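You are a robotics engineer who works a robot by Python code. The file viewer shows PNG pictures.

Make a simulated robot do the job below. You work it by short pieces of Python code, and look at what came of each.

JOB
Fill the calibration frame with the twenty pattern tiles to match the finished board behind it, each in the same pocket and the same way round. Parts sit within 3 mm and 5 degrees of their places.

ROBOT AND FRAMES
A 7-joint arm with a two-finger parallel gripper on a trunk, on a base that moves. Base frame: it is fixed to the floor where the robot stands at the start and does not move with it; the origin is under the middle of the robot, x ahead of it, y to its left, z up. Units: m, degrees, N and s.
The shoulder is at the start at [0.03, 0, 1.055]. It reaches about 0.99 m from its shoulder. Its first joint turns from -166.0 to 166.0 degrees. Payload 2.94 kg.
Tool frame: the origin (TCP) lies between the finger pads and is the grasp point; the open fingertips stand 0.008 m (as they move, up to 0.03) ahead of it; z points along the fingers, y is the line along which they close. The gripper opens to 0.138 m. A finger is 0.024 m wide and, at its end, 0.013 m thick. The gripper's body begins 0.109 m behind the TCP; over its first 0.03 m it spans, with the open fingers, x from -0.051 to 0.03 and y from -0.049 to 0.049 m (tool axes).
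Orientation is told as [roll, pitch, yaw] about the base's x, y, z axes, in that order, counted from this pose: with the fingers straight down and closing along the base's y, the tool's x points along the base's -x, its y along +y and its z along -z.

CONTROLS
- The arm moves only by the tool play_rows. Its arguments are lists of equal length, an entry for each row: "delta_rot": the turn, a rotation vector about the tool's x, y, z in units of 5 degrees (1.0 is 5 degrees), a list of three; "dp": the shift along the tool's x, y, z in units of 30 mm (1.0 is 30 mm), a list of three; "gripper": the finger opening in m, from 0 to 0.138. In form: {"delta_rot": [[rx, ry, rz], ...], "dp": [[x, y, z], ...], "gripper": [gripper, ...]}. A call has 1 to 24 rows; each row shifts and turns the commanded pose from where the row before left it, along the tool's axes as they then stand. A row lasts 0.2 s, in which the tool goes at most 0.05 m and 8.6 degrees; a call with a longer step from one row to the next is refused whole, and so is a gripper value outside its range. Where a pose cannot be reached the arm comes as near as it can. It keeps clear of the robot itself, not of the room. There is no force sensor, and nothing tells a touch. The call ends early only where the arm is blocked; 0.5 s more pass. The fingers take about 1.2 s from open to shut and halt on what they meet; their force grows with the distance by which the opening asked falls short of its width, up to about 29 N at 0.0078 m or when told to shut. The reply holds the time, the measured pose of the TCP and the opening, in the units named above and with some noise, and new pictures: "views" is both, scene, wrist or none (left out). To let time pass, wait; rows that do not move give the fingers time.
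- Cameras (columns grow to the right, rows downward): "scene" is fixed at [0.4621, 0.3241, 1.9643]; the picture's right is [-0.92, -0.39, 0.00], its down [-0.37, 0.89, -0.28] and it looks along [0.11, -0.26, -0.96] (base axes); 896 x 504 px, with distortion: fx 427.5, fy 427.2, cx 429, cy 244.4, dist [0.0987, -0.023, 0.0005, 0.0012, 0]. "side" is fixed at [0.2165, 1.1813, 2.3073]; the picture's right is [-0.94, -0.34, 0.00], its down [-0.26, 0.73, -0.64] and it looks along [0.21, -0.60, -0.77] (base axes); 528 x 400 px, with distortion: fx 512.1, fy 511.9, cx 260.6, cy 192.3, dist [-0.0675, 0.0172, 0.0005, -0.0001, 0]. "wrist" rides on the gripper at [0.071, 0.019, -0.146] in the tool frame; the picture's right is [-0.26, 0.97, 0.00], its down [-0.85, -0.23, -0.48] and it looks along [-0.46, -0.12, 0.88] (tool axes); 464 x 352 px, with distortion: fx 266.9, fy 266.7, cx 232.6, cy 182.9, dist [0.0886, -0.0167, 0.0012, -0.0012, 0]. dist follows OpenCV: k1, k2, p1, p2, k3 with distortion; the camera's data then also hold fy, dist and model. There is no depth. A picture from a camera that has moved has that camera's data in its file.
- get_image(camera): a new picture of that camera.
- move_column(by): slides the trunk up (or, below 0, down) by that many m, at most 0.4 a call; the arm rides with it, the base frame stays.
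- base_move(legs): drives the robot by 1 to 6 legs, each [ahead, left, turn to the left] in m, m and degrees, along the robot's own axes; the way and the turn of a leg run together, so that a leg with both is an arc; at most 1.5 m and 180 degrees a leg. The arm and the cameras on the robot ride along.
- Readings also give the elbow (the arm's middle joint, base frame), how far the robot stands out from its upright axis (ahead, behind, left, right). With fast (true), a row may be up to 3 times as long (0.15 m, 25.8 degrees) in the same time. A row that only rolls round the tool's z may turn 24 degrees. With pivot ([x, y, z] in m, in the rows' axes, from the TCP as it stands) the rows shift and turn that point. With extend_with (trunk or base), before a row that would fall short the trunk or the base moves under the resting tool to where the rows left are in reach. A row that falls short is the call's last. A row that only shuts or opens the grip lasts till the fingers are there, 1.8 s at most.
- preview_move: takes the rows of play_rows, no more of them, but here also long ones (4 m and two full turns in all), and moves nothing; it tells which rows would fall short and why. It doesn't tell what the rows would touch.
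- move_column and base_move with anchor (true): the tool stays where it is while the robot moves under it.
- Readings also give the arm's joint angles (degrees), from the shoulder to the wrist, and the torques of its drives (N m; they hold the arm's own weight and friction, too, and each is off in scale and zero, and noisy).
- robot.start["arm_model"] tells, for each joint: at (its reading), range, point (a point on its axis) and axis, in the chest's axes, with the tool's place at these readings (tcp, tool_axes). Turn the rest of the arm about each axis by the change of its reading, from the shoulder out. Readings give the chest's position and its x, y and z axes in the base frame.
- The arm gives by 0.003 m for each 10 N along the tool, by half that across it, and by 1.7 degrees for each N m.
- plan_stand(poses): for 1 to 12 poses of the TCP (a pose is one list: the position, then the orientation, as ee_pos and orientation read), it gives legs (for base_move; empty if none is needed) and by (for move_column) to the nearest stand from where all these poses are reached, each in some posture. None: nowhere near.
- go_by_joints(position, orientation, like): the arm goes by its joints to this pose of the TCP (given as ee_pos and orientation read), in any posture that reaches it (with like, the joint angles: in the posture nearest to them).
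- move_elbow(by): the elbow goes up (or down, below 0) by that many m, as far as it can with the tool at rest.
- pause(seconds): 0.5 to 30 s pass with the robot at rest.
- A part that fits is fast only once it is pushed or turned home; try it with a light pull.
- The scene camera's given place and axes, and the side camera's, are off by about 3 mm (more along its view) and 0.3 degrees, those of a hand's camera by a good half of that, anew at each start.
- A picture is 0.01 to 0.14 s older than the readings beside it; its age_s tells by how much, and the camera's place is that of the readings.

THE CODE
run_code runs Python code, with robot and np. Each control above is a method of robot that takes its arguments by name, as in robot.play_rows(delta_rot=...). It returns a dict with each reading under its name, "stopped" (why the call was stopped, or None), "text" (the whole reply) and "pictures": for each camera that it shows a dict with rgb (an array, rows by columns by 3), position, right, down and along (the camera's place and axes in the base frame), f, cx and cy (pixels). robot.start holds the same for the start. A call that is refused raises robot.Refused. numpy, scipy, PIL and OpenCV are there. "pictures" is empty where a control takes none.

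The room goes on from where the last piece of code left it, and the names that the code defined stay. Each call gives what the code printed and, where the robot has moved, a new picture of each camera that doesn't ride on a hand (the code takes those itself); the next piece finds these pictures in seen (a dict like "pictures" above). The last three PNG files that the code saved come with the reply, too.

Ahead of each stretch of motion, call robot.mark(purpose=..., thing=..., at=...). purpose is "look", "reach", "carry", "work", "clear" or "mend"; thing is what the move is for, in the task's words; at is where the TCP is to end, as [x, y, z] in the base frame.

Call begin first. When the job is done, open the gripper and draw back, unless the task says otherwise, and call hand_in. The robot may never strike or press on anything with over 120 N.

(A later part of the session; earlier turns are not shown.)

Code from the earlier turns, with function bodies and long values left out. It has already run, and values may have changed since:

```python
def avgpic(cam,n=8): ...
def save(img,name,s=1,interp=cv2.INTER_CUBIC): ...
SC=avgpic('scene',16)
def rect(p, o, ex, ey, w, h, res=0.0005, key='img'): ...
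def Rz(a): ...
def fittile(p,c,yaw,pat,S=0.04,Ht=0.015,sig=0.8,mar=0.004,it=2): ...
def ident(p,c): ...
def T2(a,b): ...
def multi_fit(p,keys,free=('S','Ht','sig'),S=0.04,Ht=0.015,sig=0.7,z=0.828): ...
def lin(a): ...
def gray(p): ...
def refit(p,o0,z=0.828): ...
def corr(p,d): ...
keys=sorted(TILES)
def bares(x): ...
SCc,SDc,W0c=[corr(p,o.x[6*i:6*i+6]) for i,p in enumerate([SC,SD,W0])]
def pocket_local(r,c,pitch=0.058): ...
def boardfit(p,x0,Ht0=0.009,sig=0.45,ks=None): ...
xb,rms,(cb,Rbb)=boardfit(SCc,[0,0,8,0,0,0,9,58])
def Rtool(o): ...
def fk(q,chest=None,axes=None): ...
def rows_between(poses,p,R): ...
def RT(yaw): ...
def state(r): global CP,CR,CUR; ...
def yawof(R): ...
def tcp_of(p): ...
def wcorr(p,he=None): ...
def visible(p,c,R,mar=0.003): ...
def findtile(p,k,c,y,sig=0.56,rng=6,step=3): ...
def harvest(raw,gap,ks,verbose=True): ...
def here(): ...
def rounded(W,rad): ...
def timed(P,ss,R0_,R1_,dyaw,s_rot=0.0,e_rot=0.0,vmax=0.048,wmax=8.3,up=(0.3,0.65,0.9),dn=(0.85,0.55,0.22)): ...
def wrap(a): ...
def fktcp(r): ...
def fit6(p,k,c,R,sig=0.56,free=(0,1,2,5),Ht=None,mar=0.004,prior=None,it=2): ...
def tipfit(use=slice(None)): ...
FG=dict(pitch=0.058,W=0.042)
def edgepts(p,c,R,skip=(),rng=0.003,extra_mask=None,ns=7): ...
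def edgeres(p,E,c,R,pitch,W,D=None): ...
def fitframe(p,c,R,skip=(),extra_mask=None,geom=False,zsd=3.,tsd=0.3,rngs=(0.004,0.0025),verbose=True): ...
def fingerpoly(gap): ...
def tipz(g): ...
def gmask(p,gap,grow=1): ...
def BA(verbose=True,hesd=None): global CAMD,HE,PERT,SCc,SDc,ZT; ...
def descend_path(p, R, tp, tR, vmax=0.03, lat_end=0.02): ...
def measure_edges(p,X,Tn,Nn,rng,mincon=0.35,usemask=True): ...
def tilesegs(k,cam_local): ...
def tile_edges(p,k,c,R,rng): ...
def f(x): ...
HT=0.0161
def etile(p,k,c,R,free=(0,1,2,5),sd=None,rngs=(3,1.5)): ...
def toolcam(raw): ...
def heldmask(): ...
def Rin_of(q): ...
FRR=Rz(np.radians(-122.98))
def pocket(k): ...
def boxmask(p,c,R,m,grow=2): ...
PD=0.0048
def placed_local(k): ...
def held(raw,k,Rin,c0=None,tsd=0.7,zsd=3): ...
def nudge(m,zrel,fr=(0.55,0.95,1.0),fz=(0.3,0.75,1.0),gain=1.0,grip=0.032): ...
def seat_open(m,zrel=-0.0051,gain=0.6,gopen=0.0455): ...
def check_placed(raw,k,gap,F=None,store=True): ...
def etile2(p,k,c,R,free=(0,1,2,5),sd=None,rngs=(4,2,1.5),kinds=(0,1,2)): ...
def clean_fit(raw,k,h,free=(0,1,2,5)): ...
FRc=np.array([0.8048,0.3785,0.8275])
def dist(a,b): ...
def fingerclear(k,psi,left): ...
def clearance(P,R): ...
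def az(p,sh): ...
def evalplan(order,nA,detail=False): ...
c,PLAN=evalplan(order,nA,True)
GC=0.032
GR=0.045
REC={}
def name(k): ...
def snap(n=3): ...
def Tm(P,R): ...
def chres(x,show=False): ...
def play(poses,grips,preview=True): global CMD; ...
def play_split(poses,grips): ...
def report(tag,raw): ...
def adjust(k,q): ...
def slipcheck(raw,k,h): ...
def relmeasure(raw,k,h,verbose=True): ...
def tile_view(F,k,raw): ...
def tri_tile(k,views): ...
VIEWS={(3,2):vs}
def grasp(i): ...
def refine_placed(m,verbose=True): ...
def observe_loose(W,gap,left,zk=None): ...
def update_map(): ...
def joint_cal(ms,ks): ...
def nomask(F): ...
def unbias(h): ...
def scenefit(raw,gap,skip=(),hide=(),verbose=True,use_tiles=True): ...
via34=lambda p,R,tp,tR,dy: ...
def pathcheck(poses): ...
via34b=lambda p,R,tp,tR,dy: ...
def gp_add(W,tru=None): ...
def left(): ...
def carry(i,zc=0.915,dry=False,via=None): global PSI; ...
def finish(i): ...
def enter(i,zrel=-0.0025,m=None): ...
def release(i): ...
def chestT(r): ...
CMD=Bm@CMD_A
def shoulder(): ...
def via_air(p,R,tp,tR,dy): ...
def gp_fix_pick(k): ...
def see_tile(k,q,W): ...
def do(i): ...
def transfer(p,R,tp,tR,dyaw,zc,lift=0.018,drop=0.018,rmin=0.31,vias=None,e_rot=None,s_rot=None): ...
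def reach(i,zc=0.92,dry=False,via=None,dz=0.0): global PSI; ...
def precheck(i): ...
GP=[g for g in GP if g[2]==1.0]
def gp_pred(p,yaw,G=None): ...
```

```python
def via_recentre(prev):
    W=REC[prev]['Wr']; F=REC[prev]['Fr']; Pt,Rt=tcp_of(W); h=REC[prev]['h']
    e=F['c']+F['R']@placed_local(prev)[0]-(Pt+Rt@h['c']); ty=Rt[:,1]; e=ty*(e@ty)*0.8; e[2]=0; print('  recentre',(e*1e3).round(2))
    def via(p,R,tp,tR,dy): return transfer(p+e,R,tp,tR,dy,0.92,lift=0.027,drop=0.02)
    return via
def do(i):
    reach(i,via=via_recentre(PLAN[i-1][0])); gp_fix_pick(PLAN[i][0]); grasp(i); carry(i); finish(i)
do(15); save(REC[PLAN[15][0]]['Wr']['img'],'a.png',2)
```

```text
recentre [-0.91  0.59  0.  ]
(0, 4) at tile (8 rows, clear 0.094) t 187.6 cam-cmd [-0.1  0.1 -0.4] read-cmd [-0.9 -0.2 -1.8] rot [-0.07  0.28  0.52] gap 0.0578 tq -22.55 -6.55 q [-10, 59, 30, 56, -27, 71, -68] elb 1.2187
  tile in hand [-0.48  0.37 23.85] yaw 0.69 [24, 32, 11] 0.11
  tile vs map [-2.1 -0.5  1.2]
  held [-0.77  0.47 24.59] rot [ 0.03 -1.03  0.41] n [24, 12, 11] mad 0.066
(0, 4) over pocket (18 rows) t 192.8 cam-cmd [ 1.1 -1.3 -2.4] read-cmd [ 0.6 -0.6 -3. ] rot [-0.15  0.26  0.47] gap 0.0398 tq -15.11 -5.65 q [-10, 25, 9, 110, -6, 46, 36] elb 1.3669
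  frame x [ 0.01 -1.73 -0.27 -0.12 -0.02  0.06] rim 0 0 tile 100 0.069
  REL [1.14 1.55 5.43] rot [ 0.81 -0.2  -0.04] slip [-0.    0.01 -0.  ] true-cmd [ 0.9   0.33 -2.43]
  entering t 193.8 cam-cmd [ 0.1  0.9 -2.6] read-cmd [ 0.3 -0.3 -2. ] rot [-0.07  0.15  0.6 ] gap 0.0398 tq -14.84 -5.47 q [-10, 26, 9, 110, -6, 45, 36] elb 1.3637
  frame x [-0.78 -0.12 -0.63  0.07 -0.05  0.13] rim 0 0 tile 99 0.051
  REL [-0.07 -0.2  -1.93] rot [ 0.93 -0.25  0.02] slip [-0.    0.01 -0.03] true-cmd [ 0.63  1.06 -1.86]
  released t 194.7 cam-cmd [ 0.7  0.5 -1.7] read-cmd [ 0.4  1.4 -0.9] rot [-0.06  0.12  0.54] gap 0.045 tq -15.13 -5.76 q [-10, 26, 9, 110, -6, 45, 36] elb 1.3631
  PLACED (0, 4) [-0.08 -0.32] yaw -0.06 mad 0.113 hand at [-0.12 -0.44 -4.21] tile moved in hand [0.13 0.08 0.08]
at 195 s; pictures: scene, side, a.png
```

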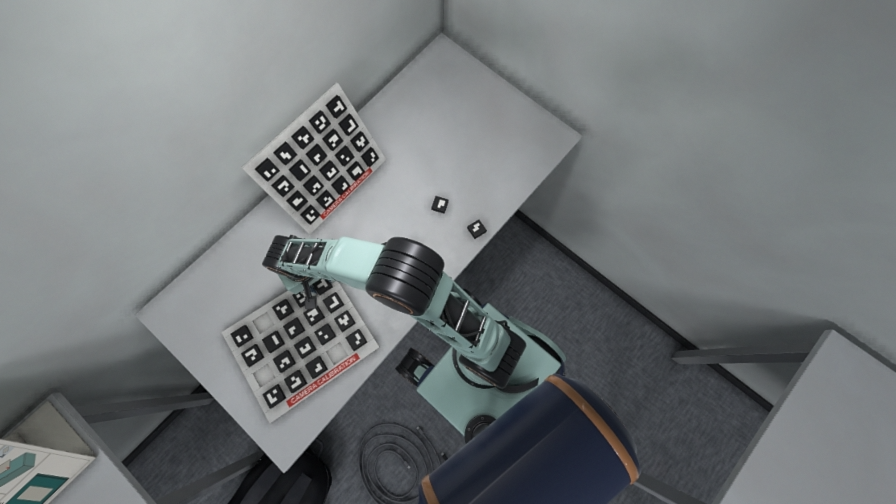

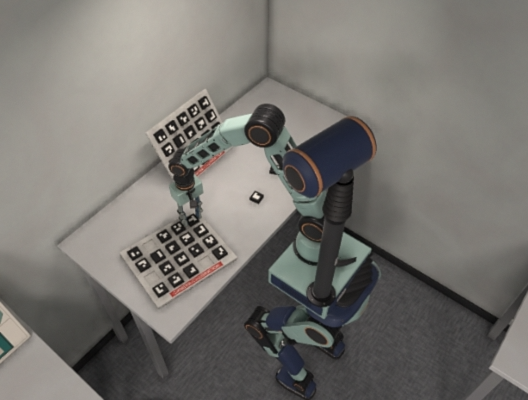

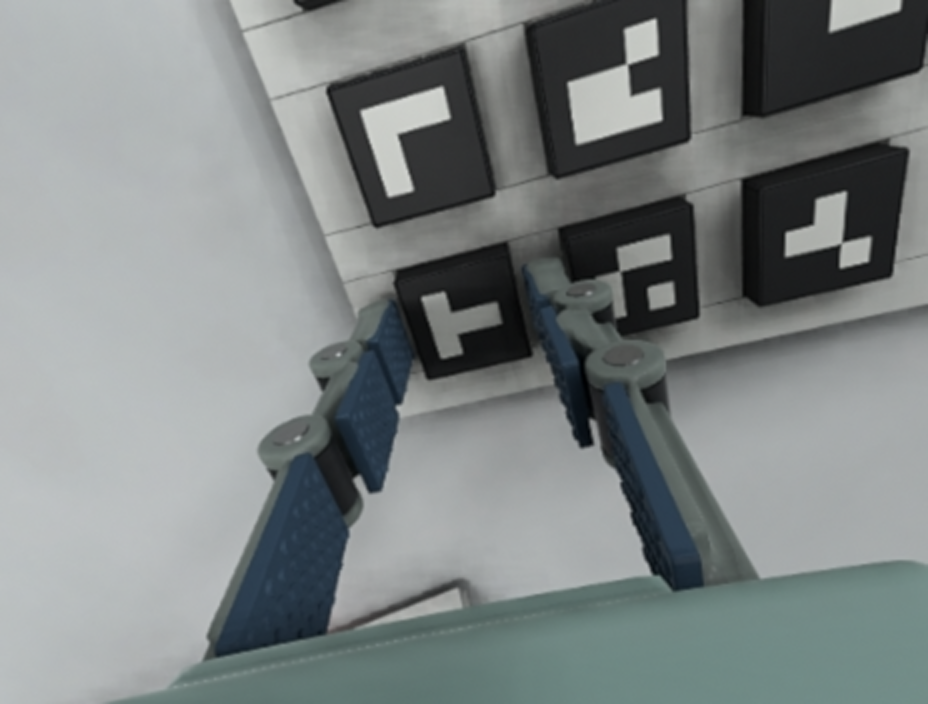

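```python
do(16); do(17); save(REC[PLAN[17][0]]['Wr']['img'],'a.png',2); precheck(18)
```

```text
recentre [-0.03 -0.05  0.  ]
(0, 1) at tile (14 rows, clear 0.117) t 198.0 cam-cmd [ 3.8 -2.1 -0.6] read-cmd [ 1.7 -2.4 -1.1] rot [0.06 0.21 0.52] gap 0.0577 tq -10.67 -4.52 q [34, 14, -17, 132, 7, 35, -39] elb 1.3911
  tile in hand [ 1.9   0.35 23.35] yaw 0.64 [20, 31, 11] 0.131
  tile vs map [ 1.3 -0.4  0.4]
  held [ 2.6   0.78 22.88] rot [-0.01 -0.73  0.07] n [20, 13, 11] mad 0.085
(0, 1) over pocket (17 rows) t 203.0 cam-cmd [-3.  -0.9 -2.2] read-cmd [-1.9  0.9 -3.3] rot [0.01 0.04 0.36] gap 0.0403 tq -19.14 -6.4 q [-20, 41, 20, 84, -15, 58, -32] elb 1.3016
  frame x [-3.39 -1.31  0.51  0.1   0.01 -0.02] rim 27 0.069 tile 107 0.066
  REL [0.54 0.39 5.26] rot [ 0.01  0.64 -0.08] slip [-0.02 -0.01  0.04] true-cmd [ 0.38  0.53 -2.7 ]
  entering t 203.8 cam-cmd [-2.  -0.8 -0.3] read-cmd [-0.5  1.3 -0.8] rot [ 0.01 -0.    0.24] gap 0.0403 tq -17.23 -6.61 q [-20, 42, 19, 84, -15, 57, -32] elb 1.3018
  frame x [-3.24 -1.58  0.38  0.14 -0.04 -0.07] rim 27 0.059 tile 105 0.082
  REL [-0.64  0.66 -0.57] rot [ 0.02  0.6  -0.15] slip [-0.02 -0.    0.04] true-cmd [ 1.28  1.02 -0.77]
Traceback (most recent call last):
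  File "code60", line 2, in <module>
    do(16); do(17); save(REC[PLAN[17][0]]['Wr']['img'],'a.png',2); precheck(18)
    ~~^^^^
  File "code59", line 8, in do
    reach(i,via=via_recentre(PLAN[i-1][0])); gp_fix_pick(PLAN[i][0]); grasp(i); carry(i); finish(i)
                                                                                          ~~~~~~^^^
  File "code45", line 51, in finish
    k=PLAN[i][0]; m=enter(i,zrel=-0.0025); gp_add(m['raw'],m['tru']); release(i); refine_placed(m,verbose=False)
                                                                      ~~~~~~~^^^
  File "code47", line 12, in release
    if m['rel'][2]>-0.0011 or np.abs(m['rel'][:2]).max()>0.0013 or np.abs(m['slip']).max()>0.5: raise RuntimeError('not in the pocket yet')
                                                                                                ^^^^^^^^^^^^^^^^^^^^^^^^^^^^^^^^^^^^^^^^^^^
RuntimeError: not in the pocket yet
at 204 s; pictures: scene, side
```

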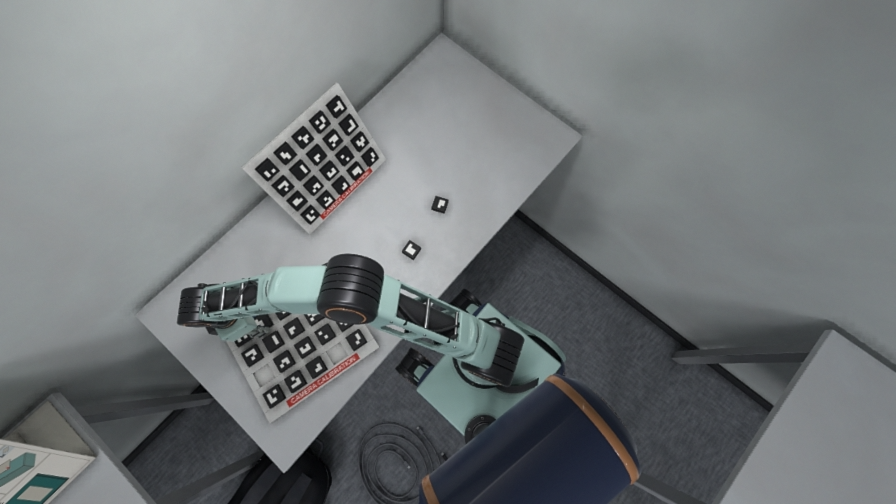

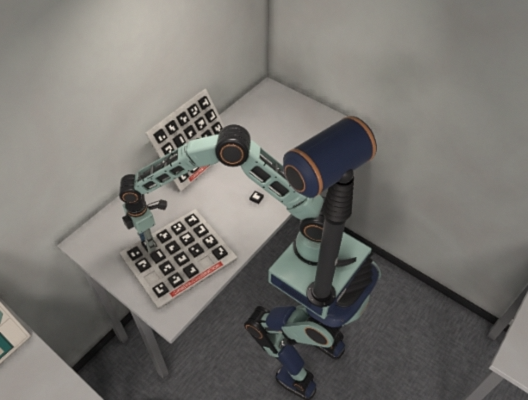

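```python
k=(0,1); m=REC[k]['m']; P,R=CMD[:3,3].copy(),CMD[:3,:3].copy()
d=m['F']['R']@np.r_[-m['rel'][:2],0]*0.9
robot.mark(purpose='carry',thing=name(k),at=[float(v) for v in P+d+[0,0,-0.002]])
play([(P+d,R),(P+d+[0,0,-0.0005],R),(P+d+[0,0,-0.001],R)],[GC]*3,preview=False)
W=snap(4); report('  entering',W); m=REC[k]['m']=relmeasure(W,k,REC[k]['h']); save(W['img'][80:240,130:330],'a.png',5)
```

```text
entering t 204.7 cam-cmd [-0.9 -1.  -2.4] read-cmd [ 0.3  0.9 -2.3] rot [0.03 0.1  0.32] gap 0.0403 tq -18.77 -6.54 q [-19, 42, 21, 84, -17, 57, -31] elb 1.3023
  frame x [-2.45 -1.61 -0.91  0.13  0.   -0.04] rim 27 0.068 tile 104 0.079
  REL [-0.02  0.41 -2.26] rot [-0.03  0.59 -0.09] slip [-0.02 -0.01  0.05] true-cmd [ 1.57  0.79 -1.46]
at 205 s; pictures: scene, side, a.png
```

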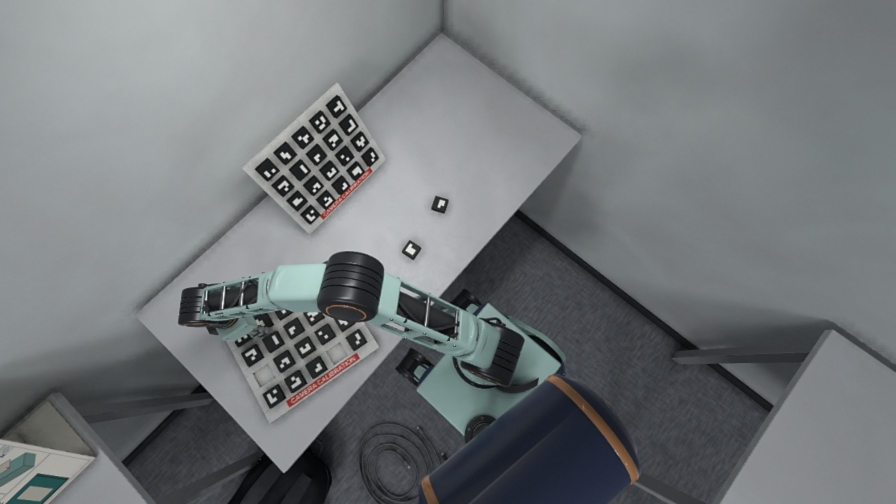

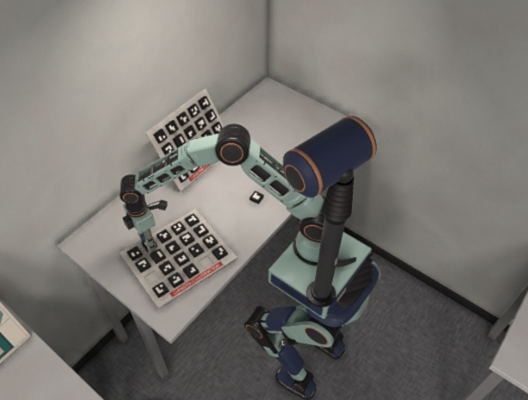

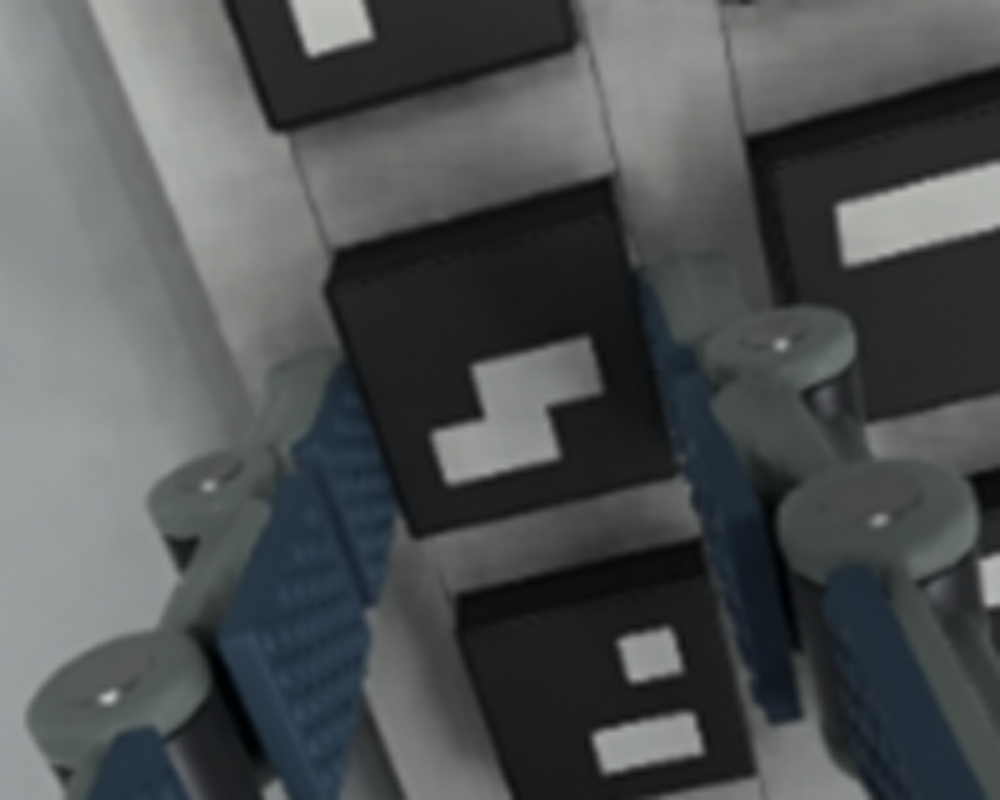

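```python
release(16); refine_placed(m,verbose=False)
do(17); save(REC[PLAN[17][0]]['Wr']['img'],'a.png',2); precheck(18)
```

```text
released t 205.6 cam-cmd [-0.5 -1.2 -1.5] read-cmd [-1.5  0.1 -1.2] rot [-0.11  0.1   0.27] gap 0.0453 tq -17.79 -5.65 q [-19, 42, 21, 84, -17, 57, -31] elb 1.2981
  PLACED (0, 1) [0.09 0.42] yaw -0.01 mad 0.123 hand at [ 0.26  0.52 -4.93] tile moved in hand [-0.19  0.05  0.25]

  recentre [-0.04  0.03  0.  ]
(3, 3) at tile (13 rows, clear 0.128) t 208.6 cam-cmd [ 0.4 -2.  -1.8] read-cmd [ 1.4 -1.8 -1. ] rot [0.19 0.29 0.6 ] gap 0.0583 tq -10.47 -4.27 q [30, 13, 15, 133, -6, 35, -108] elb 1.3977
  tile in hand [-0.27  2.38 23.57] yaw 0.21 [24, 33, 11] 0.123
  tile vs map [-3.6  0.2 -0.6]
  held [-0.46  0.53 23.95] rot [ 0.03 -0.8  -0.07] n [24, 12, 11] mad 0.069
(3, 3) over pocket (17 rows) t 213.6 cam-cmd [ 0.5 -1.3 -0.3] read-cmd [-0.7 -1.   0.3] rot [-0.2   0.25  0.41] gap 0.0398 tq -11.13 -4.94 q [-14, 15, 29, 127, -11, 40, 65] elb 1.3936
  frame x [ 1.64 -1.83  0.55  0.05  0.08 -0.  ] rim 8 0.065 tile 119 0.079
  REL [1.13 0.06 6.78] rot [ 0.79 -0.33 -0.04] slip [-0.04  0.01 -0.08] true-cmd [-1.17  0.59 -0.99]
  entering t 214.7 cam-cmd [-0.9 -0.9 -0.7] read-cmd [ 0.7 -0.4 -0.5] rot [-0.16  0.25  0.48] gap 0.0398 tq -10.66 -5.11 q [-15, 17, 28, 127, -12, 39, 66] elb 1.3908
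  frame x [ 0.1  -1.77  0.82  0.07  0.04 -0.04] rim 1 0.045 tile 116 0.075
  REL [ 0.06 -0.01 -3.16] rot [ 0.76 -0.34  0.06] slip [-0.04  0.01 -0.12] true-cmd [-1.02  0.85 -1.65]
  released t 215.6 cam-cmd [-1.  -1.  -1.5] read-cmd [-1.4  0.4 -0.5] rot [-0.19  0.12  0.53] gap 0.0448 tq -10.57 -5.2 q [-15, 17, 28, 128, -13, 38, 66] elb 1.3912
  PLACED (3, 3) [ 0.38 -0.69] yaw -0.03 mad 0.103 hand at [ 0.52 -0.52 -5.01] tile moved in hand [0.08 0.16 0.1 ]

(2, 0) every row is in reach
at 216 s; pictures: scene, side, a.png
```

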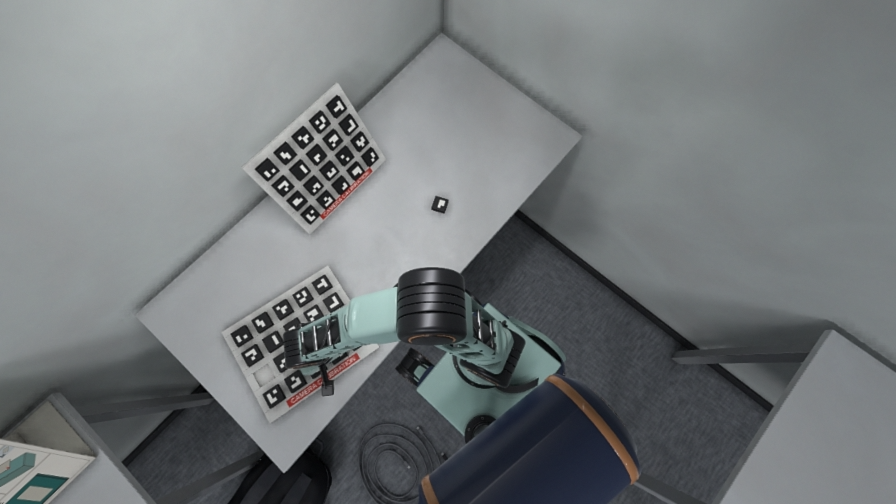

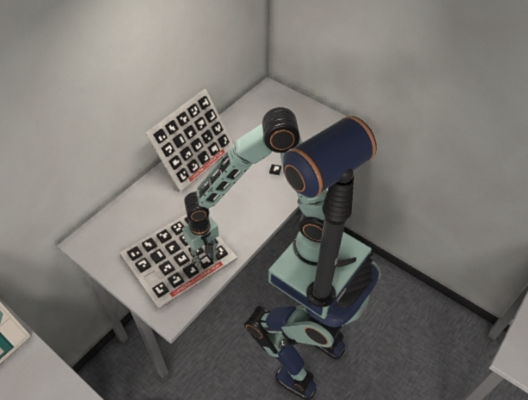

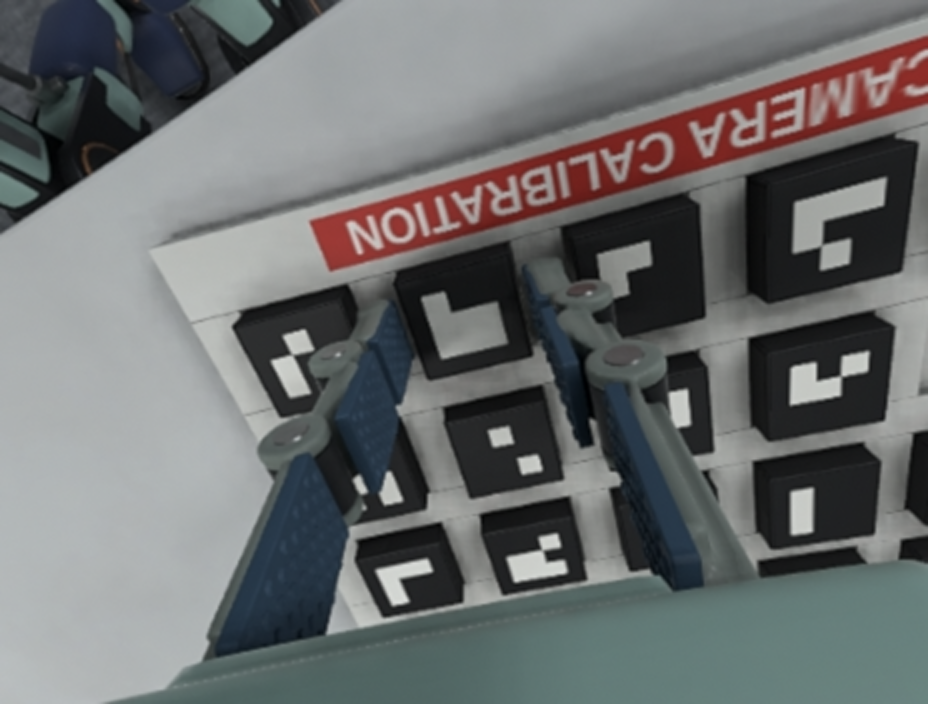

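```python
do(18); save(REC[PLAN[18][0]]['Wr']['img'],'a.png',2)
for k,v in VIEWS.items():
    if len(v)>1: X,g=tri_tile(k,v); print(k,len(v),(X*1e3).round(2),round(g,1),end=' | ')
```

```text
recentre [0.07 0.1  0.  ]
(2, 0) at tile (15 rows, clear 0.169) t 219.0 cam-cmd [ 1.7 -0.2 -1.9] read-cmd [ 0.8 -0.5 -2. ] rot [-0.1  0.3  0.5] gap 0.0578 tq -13.82 -5.21 q [39, 24, 5, 116, -3, 41, -56] elb 1.3702
  tile in hand [-0.18 -0.39 23.07] yaw -0.11 [20, 22, 20] 0.126
  tile vs map [ 0.4  0.3 -0.4]
  held [-0.27  0.74 22.42] rot [0.03 0.49 0.03] n [20, 11, 11] mad 0.069
(2, 0) over pocket (21 rows) t 224.8 cam-cmd [ 0.1  0.1 -1.8] read-cmd [-0.1  0.8 -1.3] rot [-0.16  0.21  0.18] gap 0.04 tq -17.17 -6.13 q [-18, 43, 41, 89, -32, 60, -97] elb 1.2992
  frame x [-3.   -2.59 -0.15  0.01  0.01 -0.04] rim 0 0 tile 136 0.109
  REL [-2.26  1.18  6.1 ] rot [ 0.42 -0.22 -0.23] slip [-0.03  0.01 -0.01] true-cmd [ 3.01  2.69 -1.68]
  entering t 225.9 cam-cmd [-1. -1. -3.] read-cmd [-0.6 -0.7 -2.7] rot [-0.19  0.12  0.18] gap 0.04 tq -17.38 -5.68 q [-18, 44, 40, 90, -32, 58, -97] elb 1.297
  frame x [-4.02 -3.26 -1.17  0.02 -0.04  0.  ] rim 0 0 tile 133 0.107
  REL [ 0.    0.69 -2.73] rot [ 0.46 -0.23 -0.27] slip [-0.03  0.01 -0.04] true-cmd [ 3.1   2.23 -1.91]
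  released t 226.8 cam-cmd [-0.6 -1.7 -0.5] read-cmd [-0.9  0.1 -0. ] rot [0.25 0.34 0.2 ] gap 0.0448 tq -17.54 -5.69 q [-18, 44, 41, 90, -32, 58, -97] elb 1.2974
  PLACED (2, 0) [ 0.27 -0.4 ] yaw -0.48 mad 0.168 hand at [ 0.39 -0.36 -3.98] tile moved in hand [ 0.31 -0.   -0.05]

(3, 2) 10 [-0.2   0.25 11.32] 0.6 | (1, 4) 7 [ 0.06  0.31 11.35] 0.8 | (1, 3) 7 [ 0.47  0.39 11.31] 0.9 | (3, 4) 3 [ 0.34  0.3  11.27] 1.8 | (0, 3) 7 [ 0.52 -0.46 11.33] 0.8 | (2, 4) 4 [ 0.11  0.29 11.37] 1.3 | (1, 2) 7 [ 0.32 -0.3  11.29] 0.9 | (3, 0) 4 [-0.21 -0.51 11.23] 1.0 | (2, 2) 6 [ 0.29  0.29 11.31] 0.9 | (2, 1) 7 [-0.36  0.35 11.26] 0.7 | (1, 0) 4 [ 0.54 -0.46 11.29] 1.4 | (1, 1) 3 [-0.16  0.03 11.29] 1.2 | (2, 3) 2 [-0.13 -0.45 11.38] 1.7 | (0, 0) 2 [ 0.43 -0.54 11.1 ] 5.0 | (3, 1) 2 [-0.2   0.22 11.34] 2.2 | (0, 2) 3 [ 0.6   0.5  11.28] 2.4 |
at 227 s; pictures: scene, side, a.png
```

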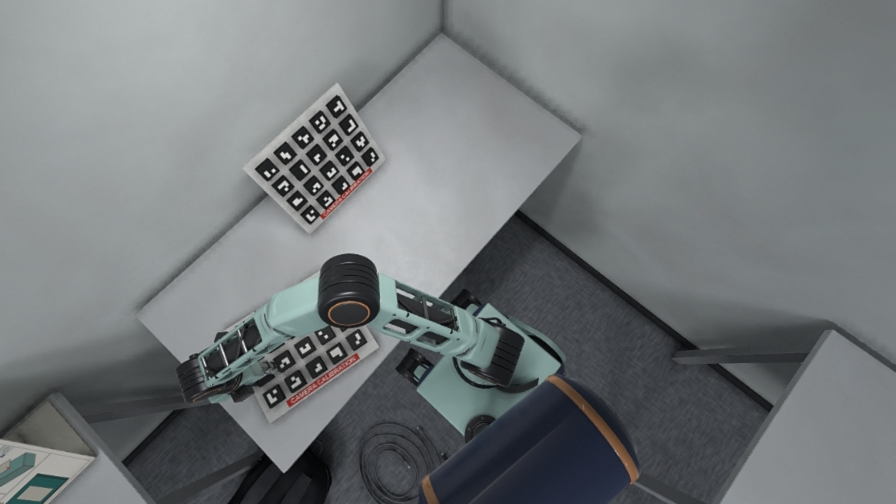

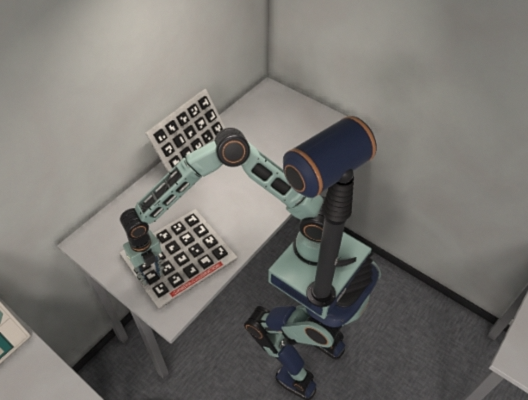

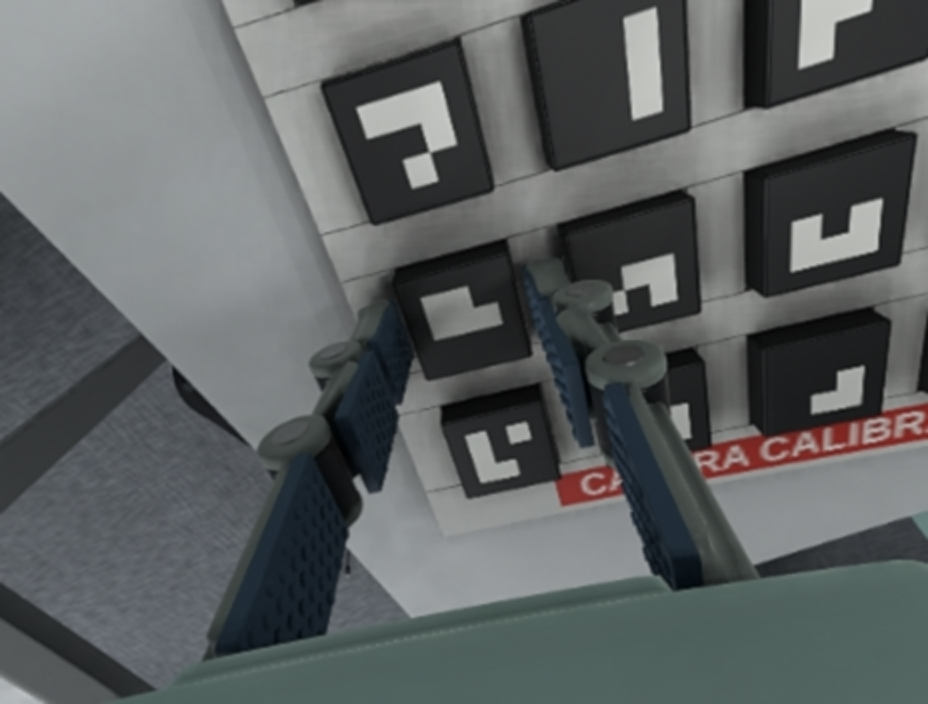

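```python
p,R=CMD[:3,3].copy(),CMD[:3,:3].copy(); tp=np.array([0.69,0.21,1.08]); tR=RT(np.radians(65))
P,ss=rounded([p,p+[0,0,0.11],tp],[(0.08,0.15)])
poses=timed(P,ss,R,tR,wrap(yawof(tR)-yawof(R)),s_rot=0.035,up=(0.36,0.62,0.92)); print(len(poses),pathcheck(poses))
robot.mark(purpose='clear',thing='calibration frame',at=[float(v) for v in tp])
play(poses,[GR if j<3 else 0.138 for j in range(len(poses))])
WF=snap(10); report('clear',WF); save(WF['img'],'a.png',3)
F=scenefit(WF,0.138); w=dict(F['w']); w['mask']=F['base']
for k in keys:
    v=tile_view(F,k,WF)
    if v is None: print(k,'not seen'); continue
    c=F['c']+F['R']@(pocket_local(*k,FG['pitch'])+[0,0,HT-PD]); o_=etile2(w,k,c,F['R'],free=(0,1,5),kinds=(0,))
    X,g=tri_tile(k,VIEWS[k]+[v]); print(k,'now',((v[1]-pocket_local(*k,FG['pitch']))[:2]*1e3).round(2),'yaw',o_['x'][5].round(1),'n',v[2],'top',(X*1e3).round(2),'g',round(g,1))
SCF=avgpic('scene',12); q=dict(SCc); q['img']=SCF['img']; q.pop('gl',None); q.pop('spl',None)
A=rect(SCc,cb,Rbb[:,0],Rbb[:,1],0.34,0.29,0.0004); Bf=rect(q,FRc+[0,0,0.0113],FRR[:,0],FRR[:,1],0.34,0.29,0.0004)
save(np.hstack([A,Bf]),'b.png')
```

```text
14 0.2583582247698523
clear t 231.3 cam-cmd [-0.2 -3.3 -0.4] read-cmd [-0.4 -1.5  0.7] rot [ 0.18 -0.09  0.46] gap 0.1376 tq -6.32 -7.92 q [-37, -8, -22, 114, -3, 74, -68] elb 1.4159
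  frame x [ 0.23  0.07 -2.18  0.03 -0.03  0.01] rim 0 0 tile 460 0.122
(0, 0) now [ 0.78 -0.36] yaw -1.1 n 20 top [ 0.42 -0.45 11.03] g 2.8
(0, 1) now [-0.07  0.4 ] yaw -0.5 n 20 top [ 0.2   0.36 11.59] g 3.5
(0, 2) now [0.87 0.49] yaw -0.2 n 24 top [ 0.57  0.55 11.07] g 2.0
(0, 3) now [ 0.45 -0.4 ] yaw 0.3 n 32 top [ 0.51 -0.46 11.34] g 0.7
(0, 4) now [-0.18 -0.37] yaw -0.1 n 24 top [-0.1  -0.41 11.5 ] g 2.6
(1, 0) now [ 0.47 -0.41] yaw 0.6 n 28 top [ 0.54 -0.45 11.32] g 1.1
(1, 1) now [-0.22 -0.3 ] yaw 1.3 n 16 top [-0.16 -0.07 11.35] g 1.0
(1, 2) now [ 0.48 -0.27] yaw 0.9 n 16 top [ 0.34 -0.29 11.25] g 0.8
(1, 3) now [0.43 0.41] yaw 0.3 n 28 top [ 0.47  0.39 11.32] g 0.8
(1, 4) now [0.05 0.34] yaw -0.2 n 24 top [ 0.06  0.31 11.34] g 0.7
(2, 0) now [ 0.22 -0.67] yaw -1.3 n 20 top [ 0.2  -0.57 11.19] g 1.7
(2, 1) now [-0.41  0.61] yaw 0.8 n 24 top [-0.36  0.38 11.27] g 0.7
(2, 2) now [0.16 0.14] yaw -0.6 n 24 top [ 0.28  0.27 11.35] g 0.8
(2, 3) now [-0.   -0.47] yaw -1.4 n 16 top [-0.08 -0.44 11.29] g 1.2
(2, 4) now [0.22 0.27] yaw -0.1 n 28 top [ 0.16  0.3  11.31] g 0.9
(3, 0) now [-0.47 -0.4 ] yaw -1.6 n 28 top [-0.23 -0.47 11.31] g 0.8
(3, 1) now [-0.31  0.16] yaw 0.9 n 28 top [-0.2   0.19 11.41] g 1.3
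(3, 2) now [0.02 0.29] yaw -2.6 n 16 top [-0.19  0.25 11.29] g 0.6
(3, 3) now [ 0.58 -0.6 ] yaw 0.5 n 24 top [ 0.43 -0.62 11.07] g 1.7
(3, 4) now [0.51 0.06] yaw -0.2 n 20 top [ 0.38  0.24 11.25] g 1.2
at 231 s; pictures: scene, side, a.png, b.png
```

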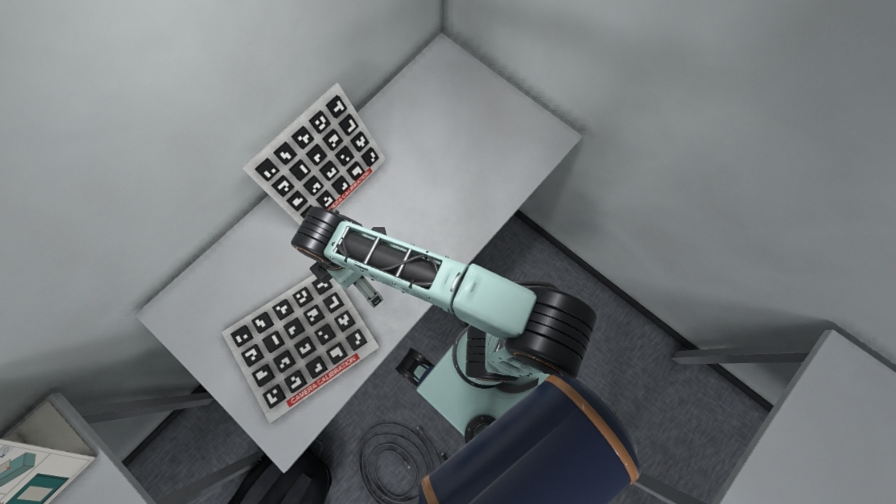

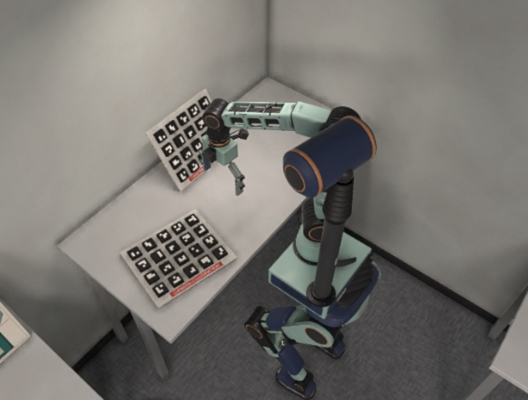

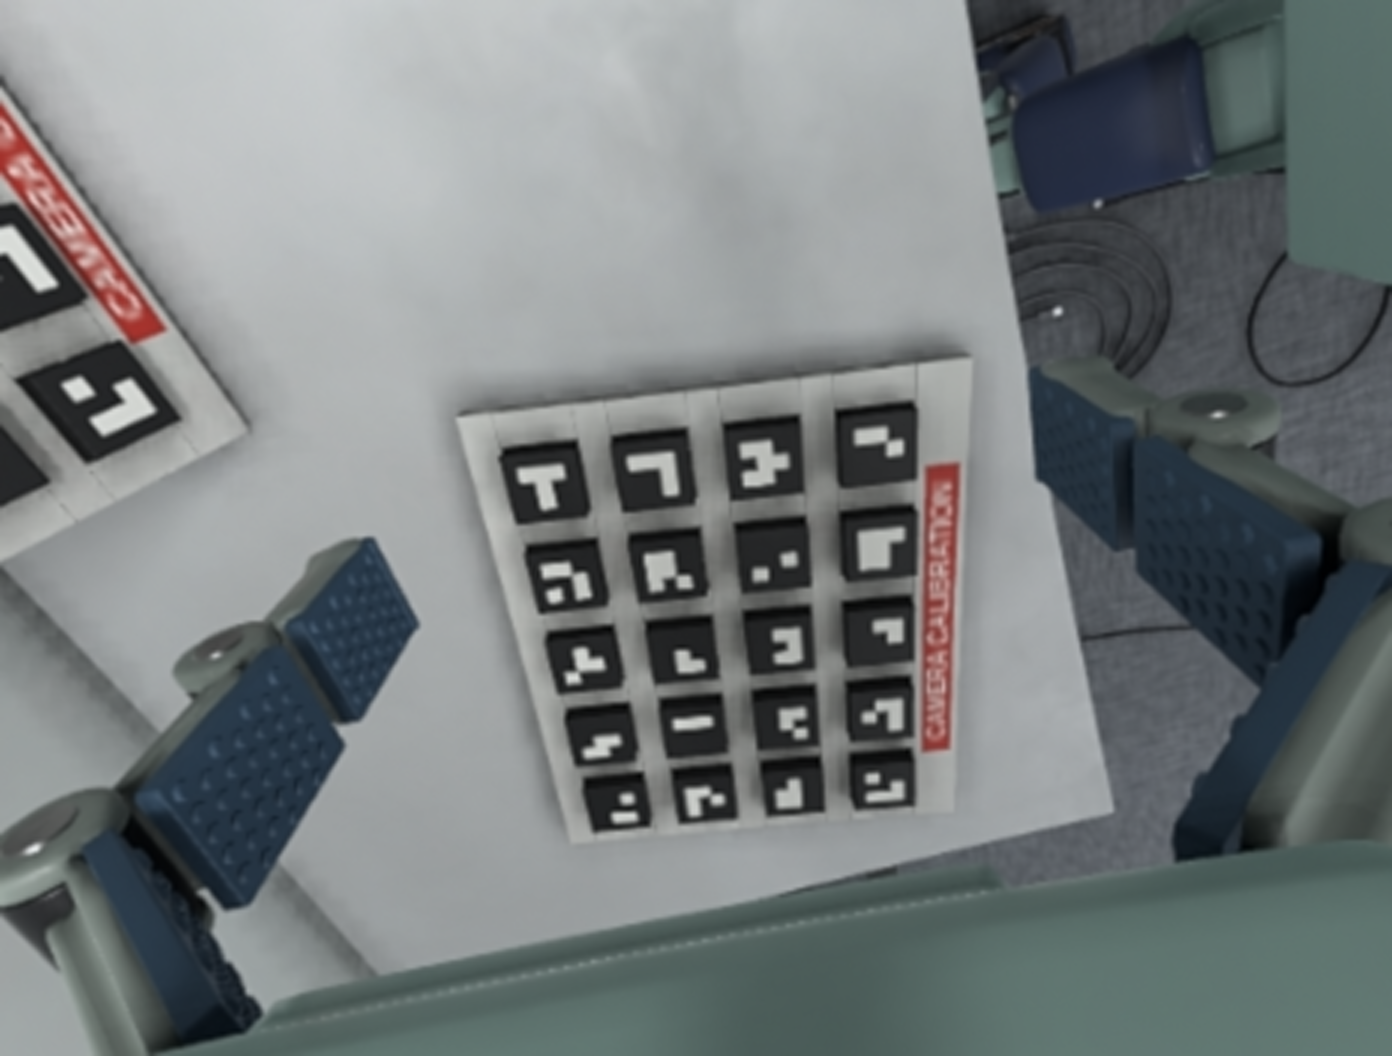

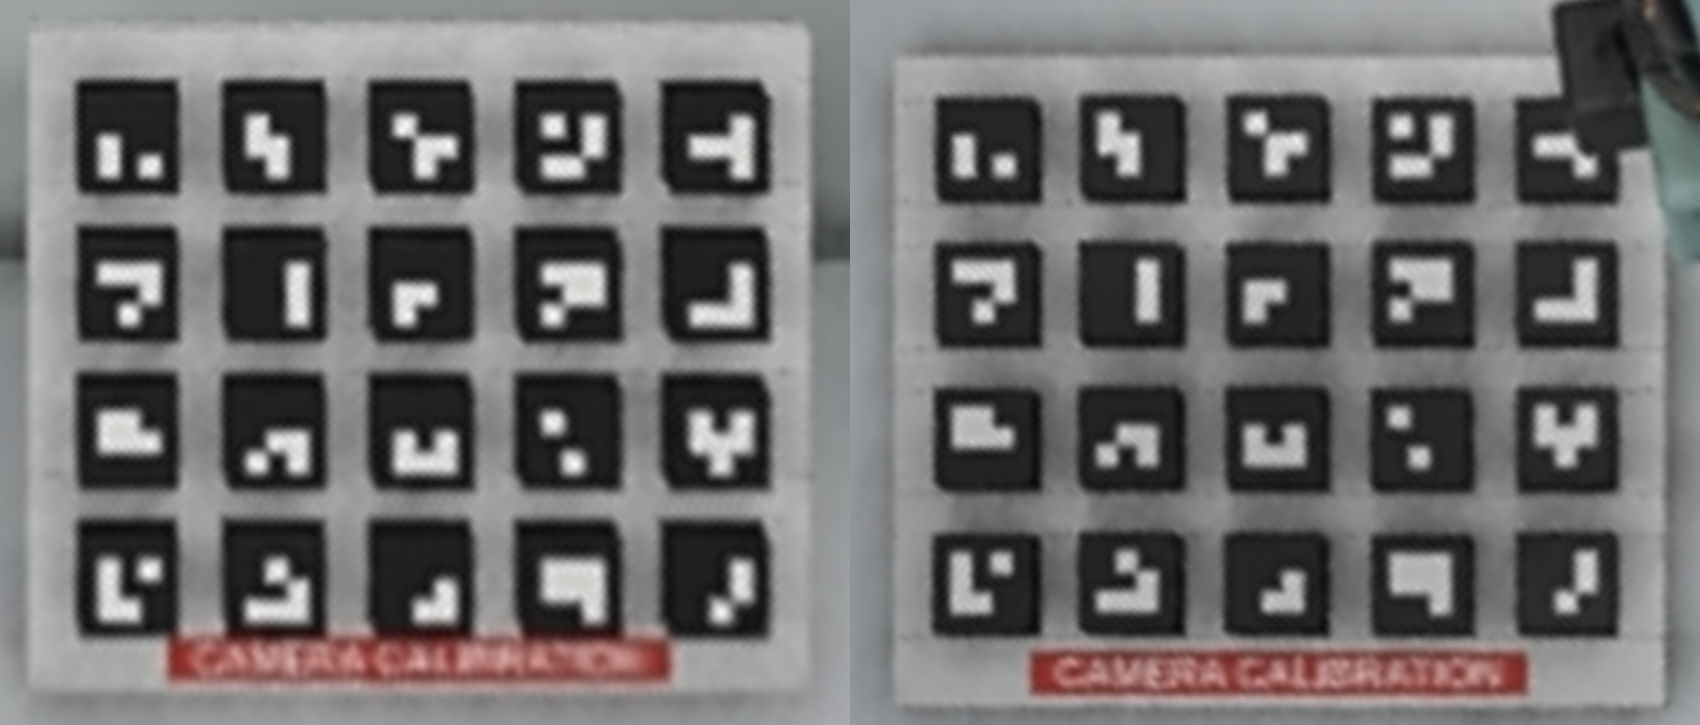

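```python
a=SC['img']; b=SCF['img']; g=np.median(a[150:300,20:120])/np.median(b[150:300,20:120])
d=np.abs(a-b*g).max(2)
save(np.hstack([a[60:504,120:540],b[60:504,120:540],np.repeat(np.clip(d[60:504,120:540]*4,0,255)[...,None],3,2)]),'a.png',1.4)
```

```text
at 231 s; pictures: a.png
```

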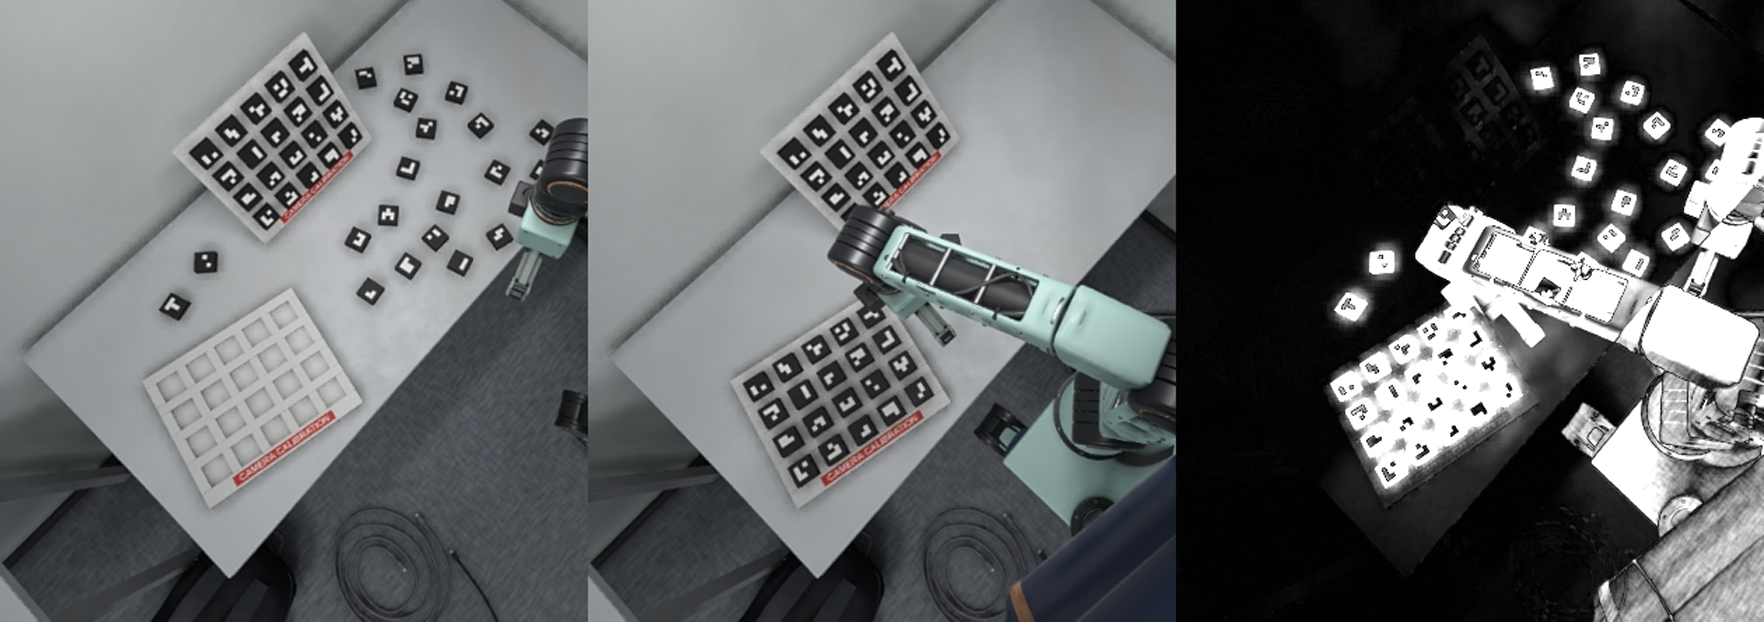

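Request:
hand_in()

```text
Handed in.
```

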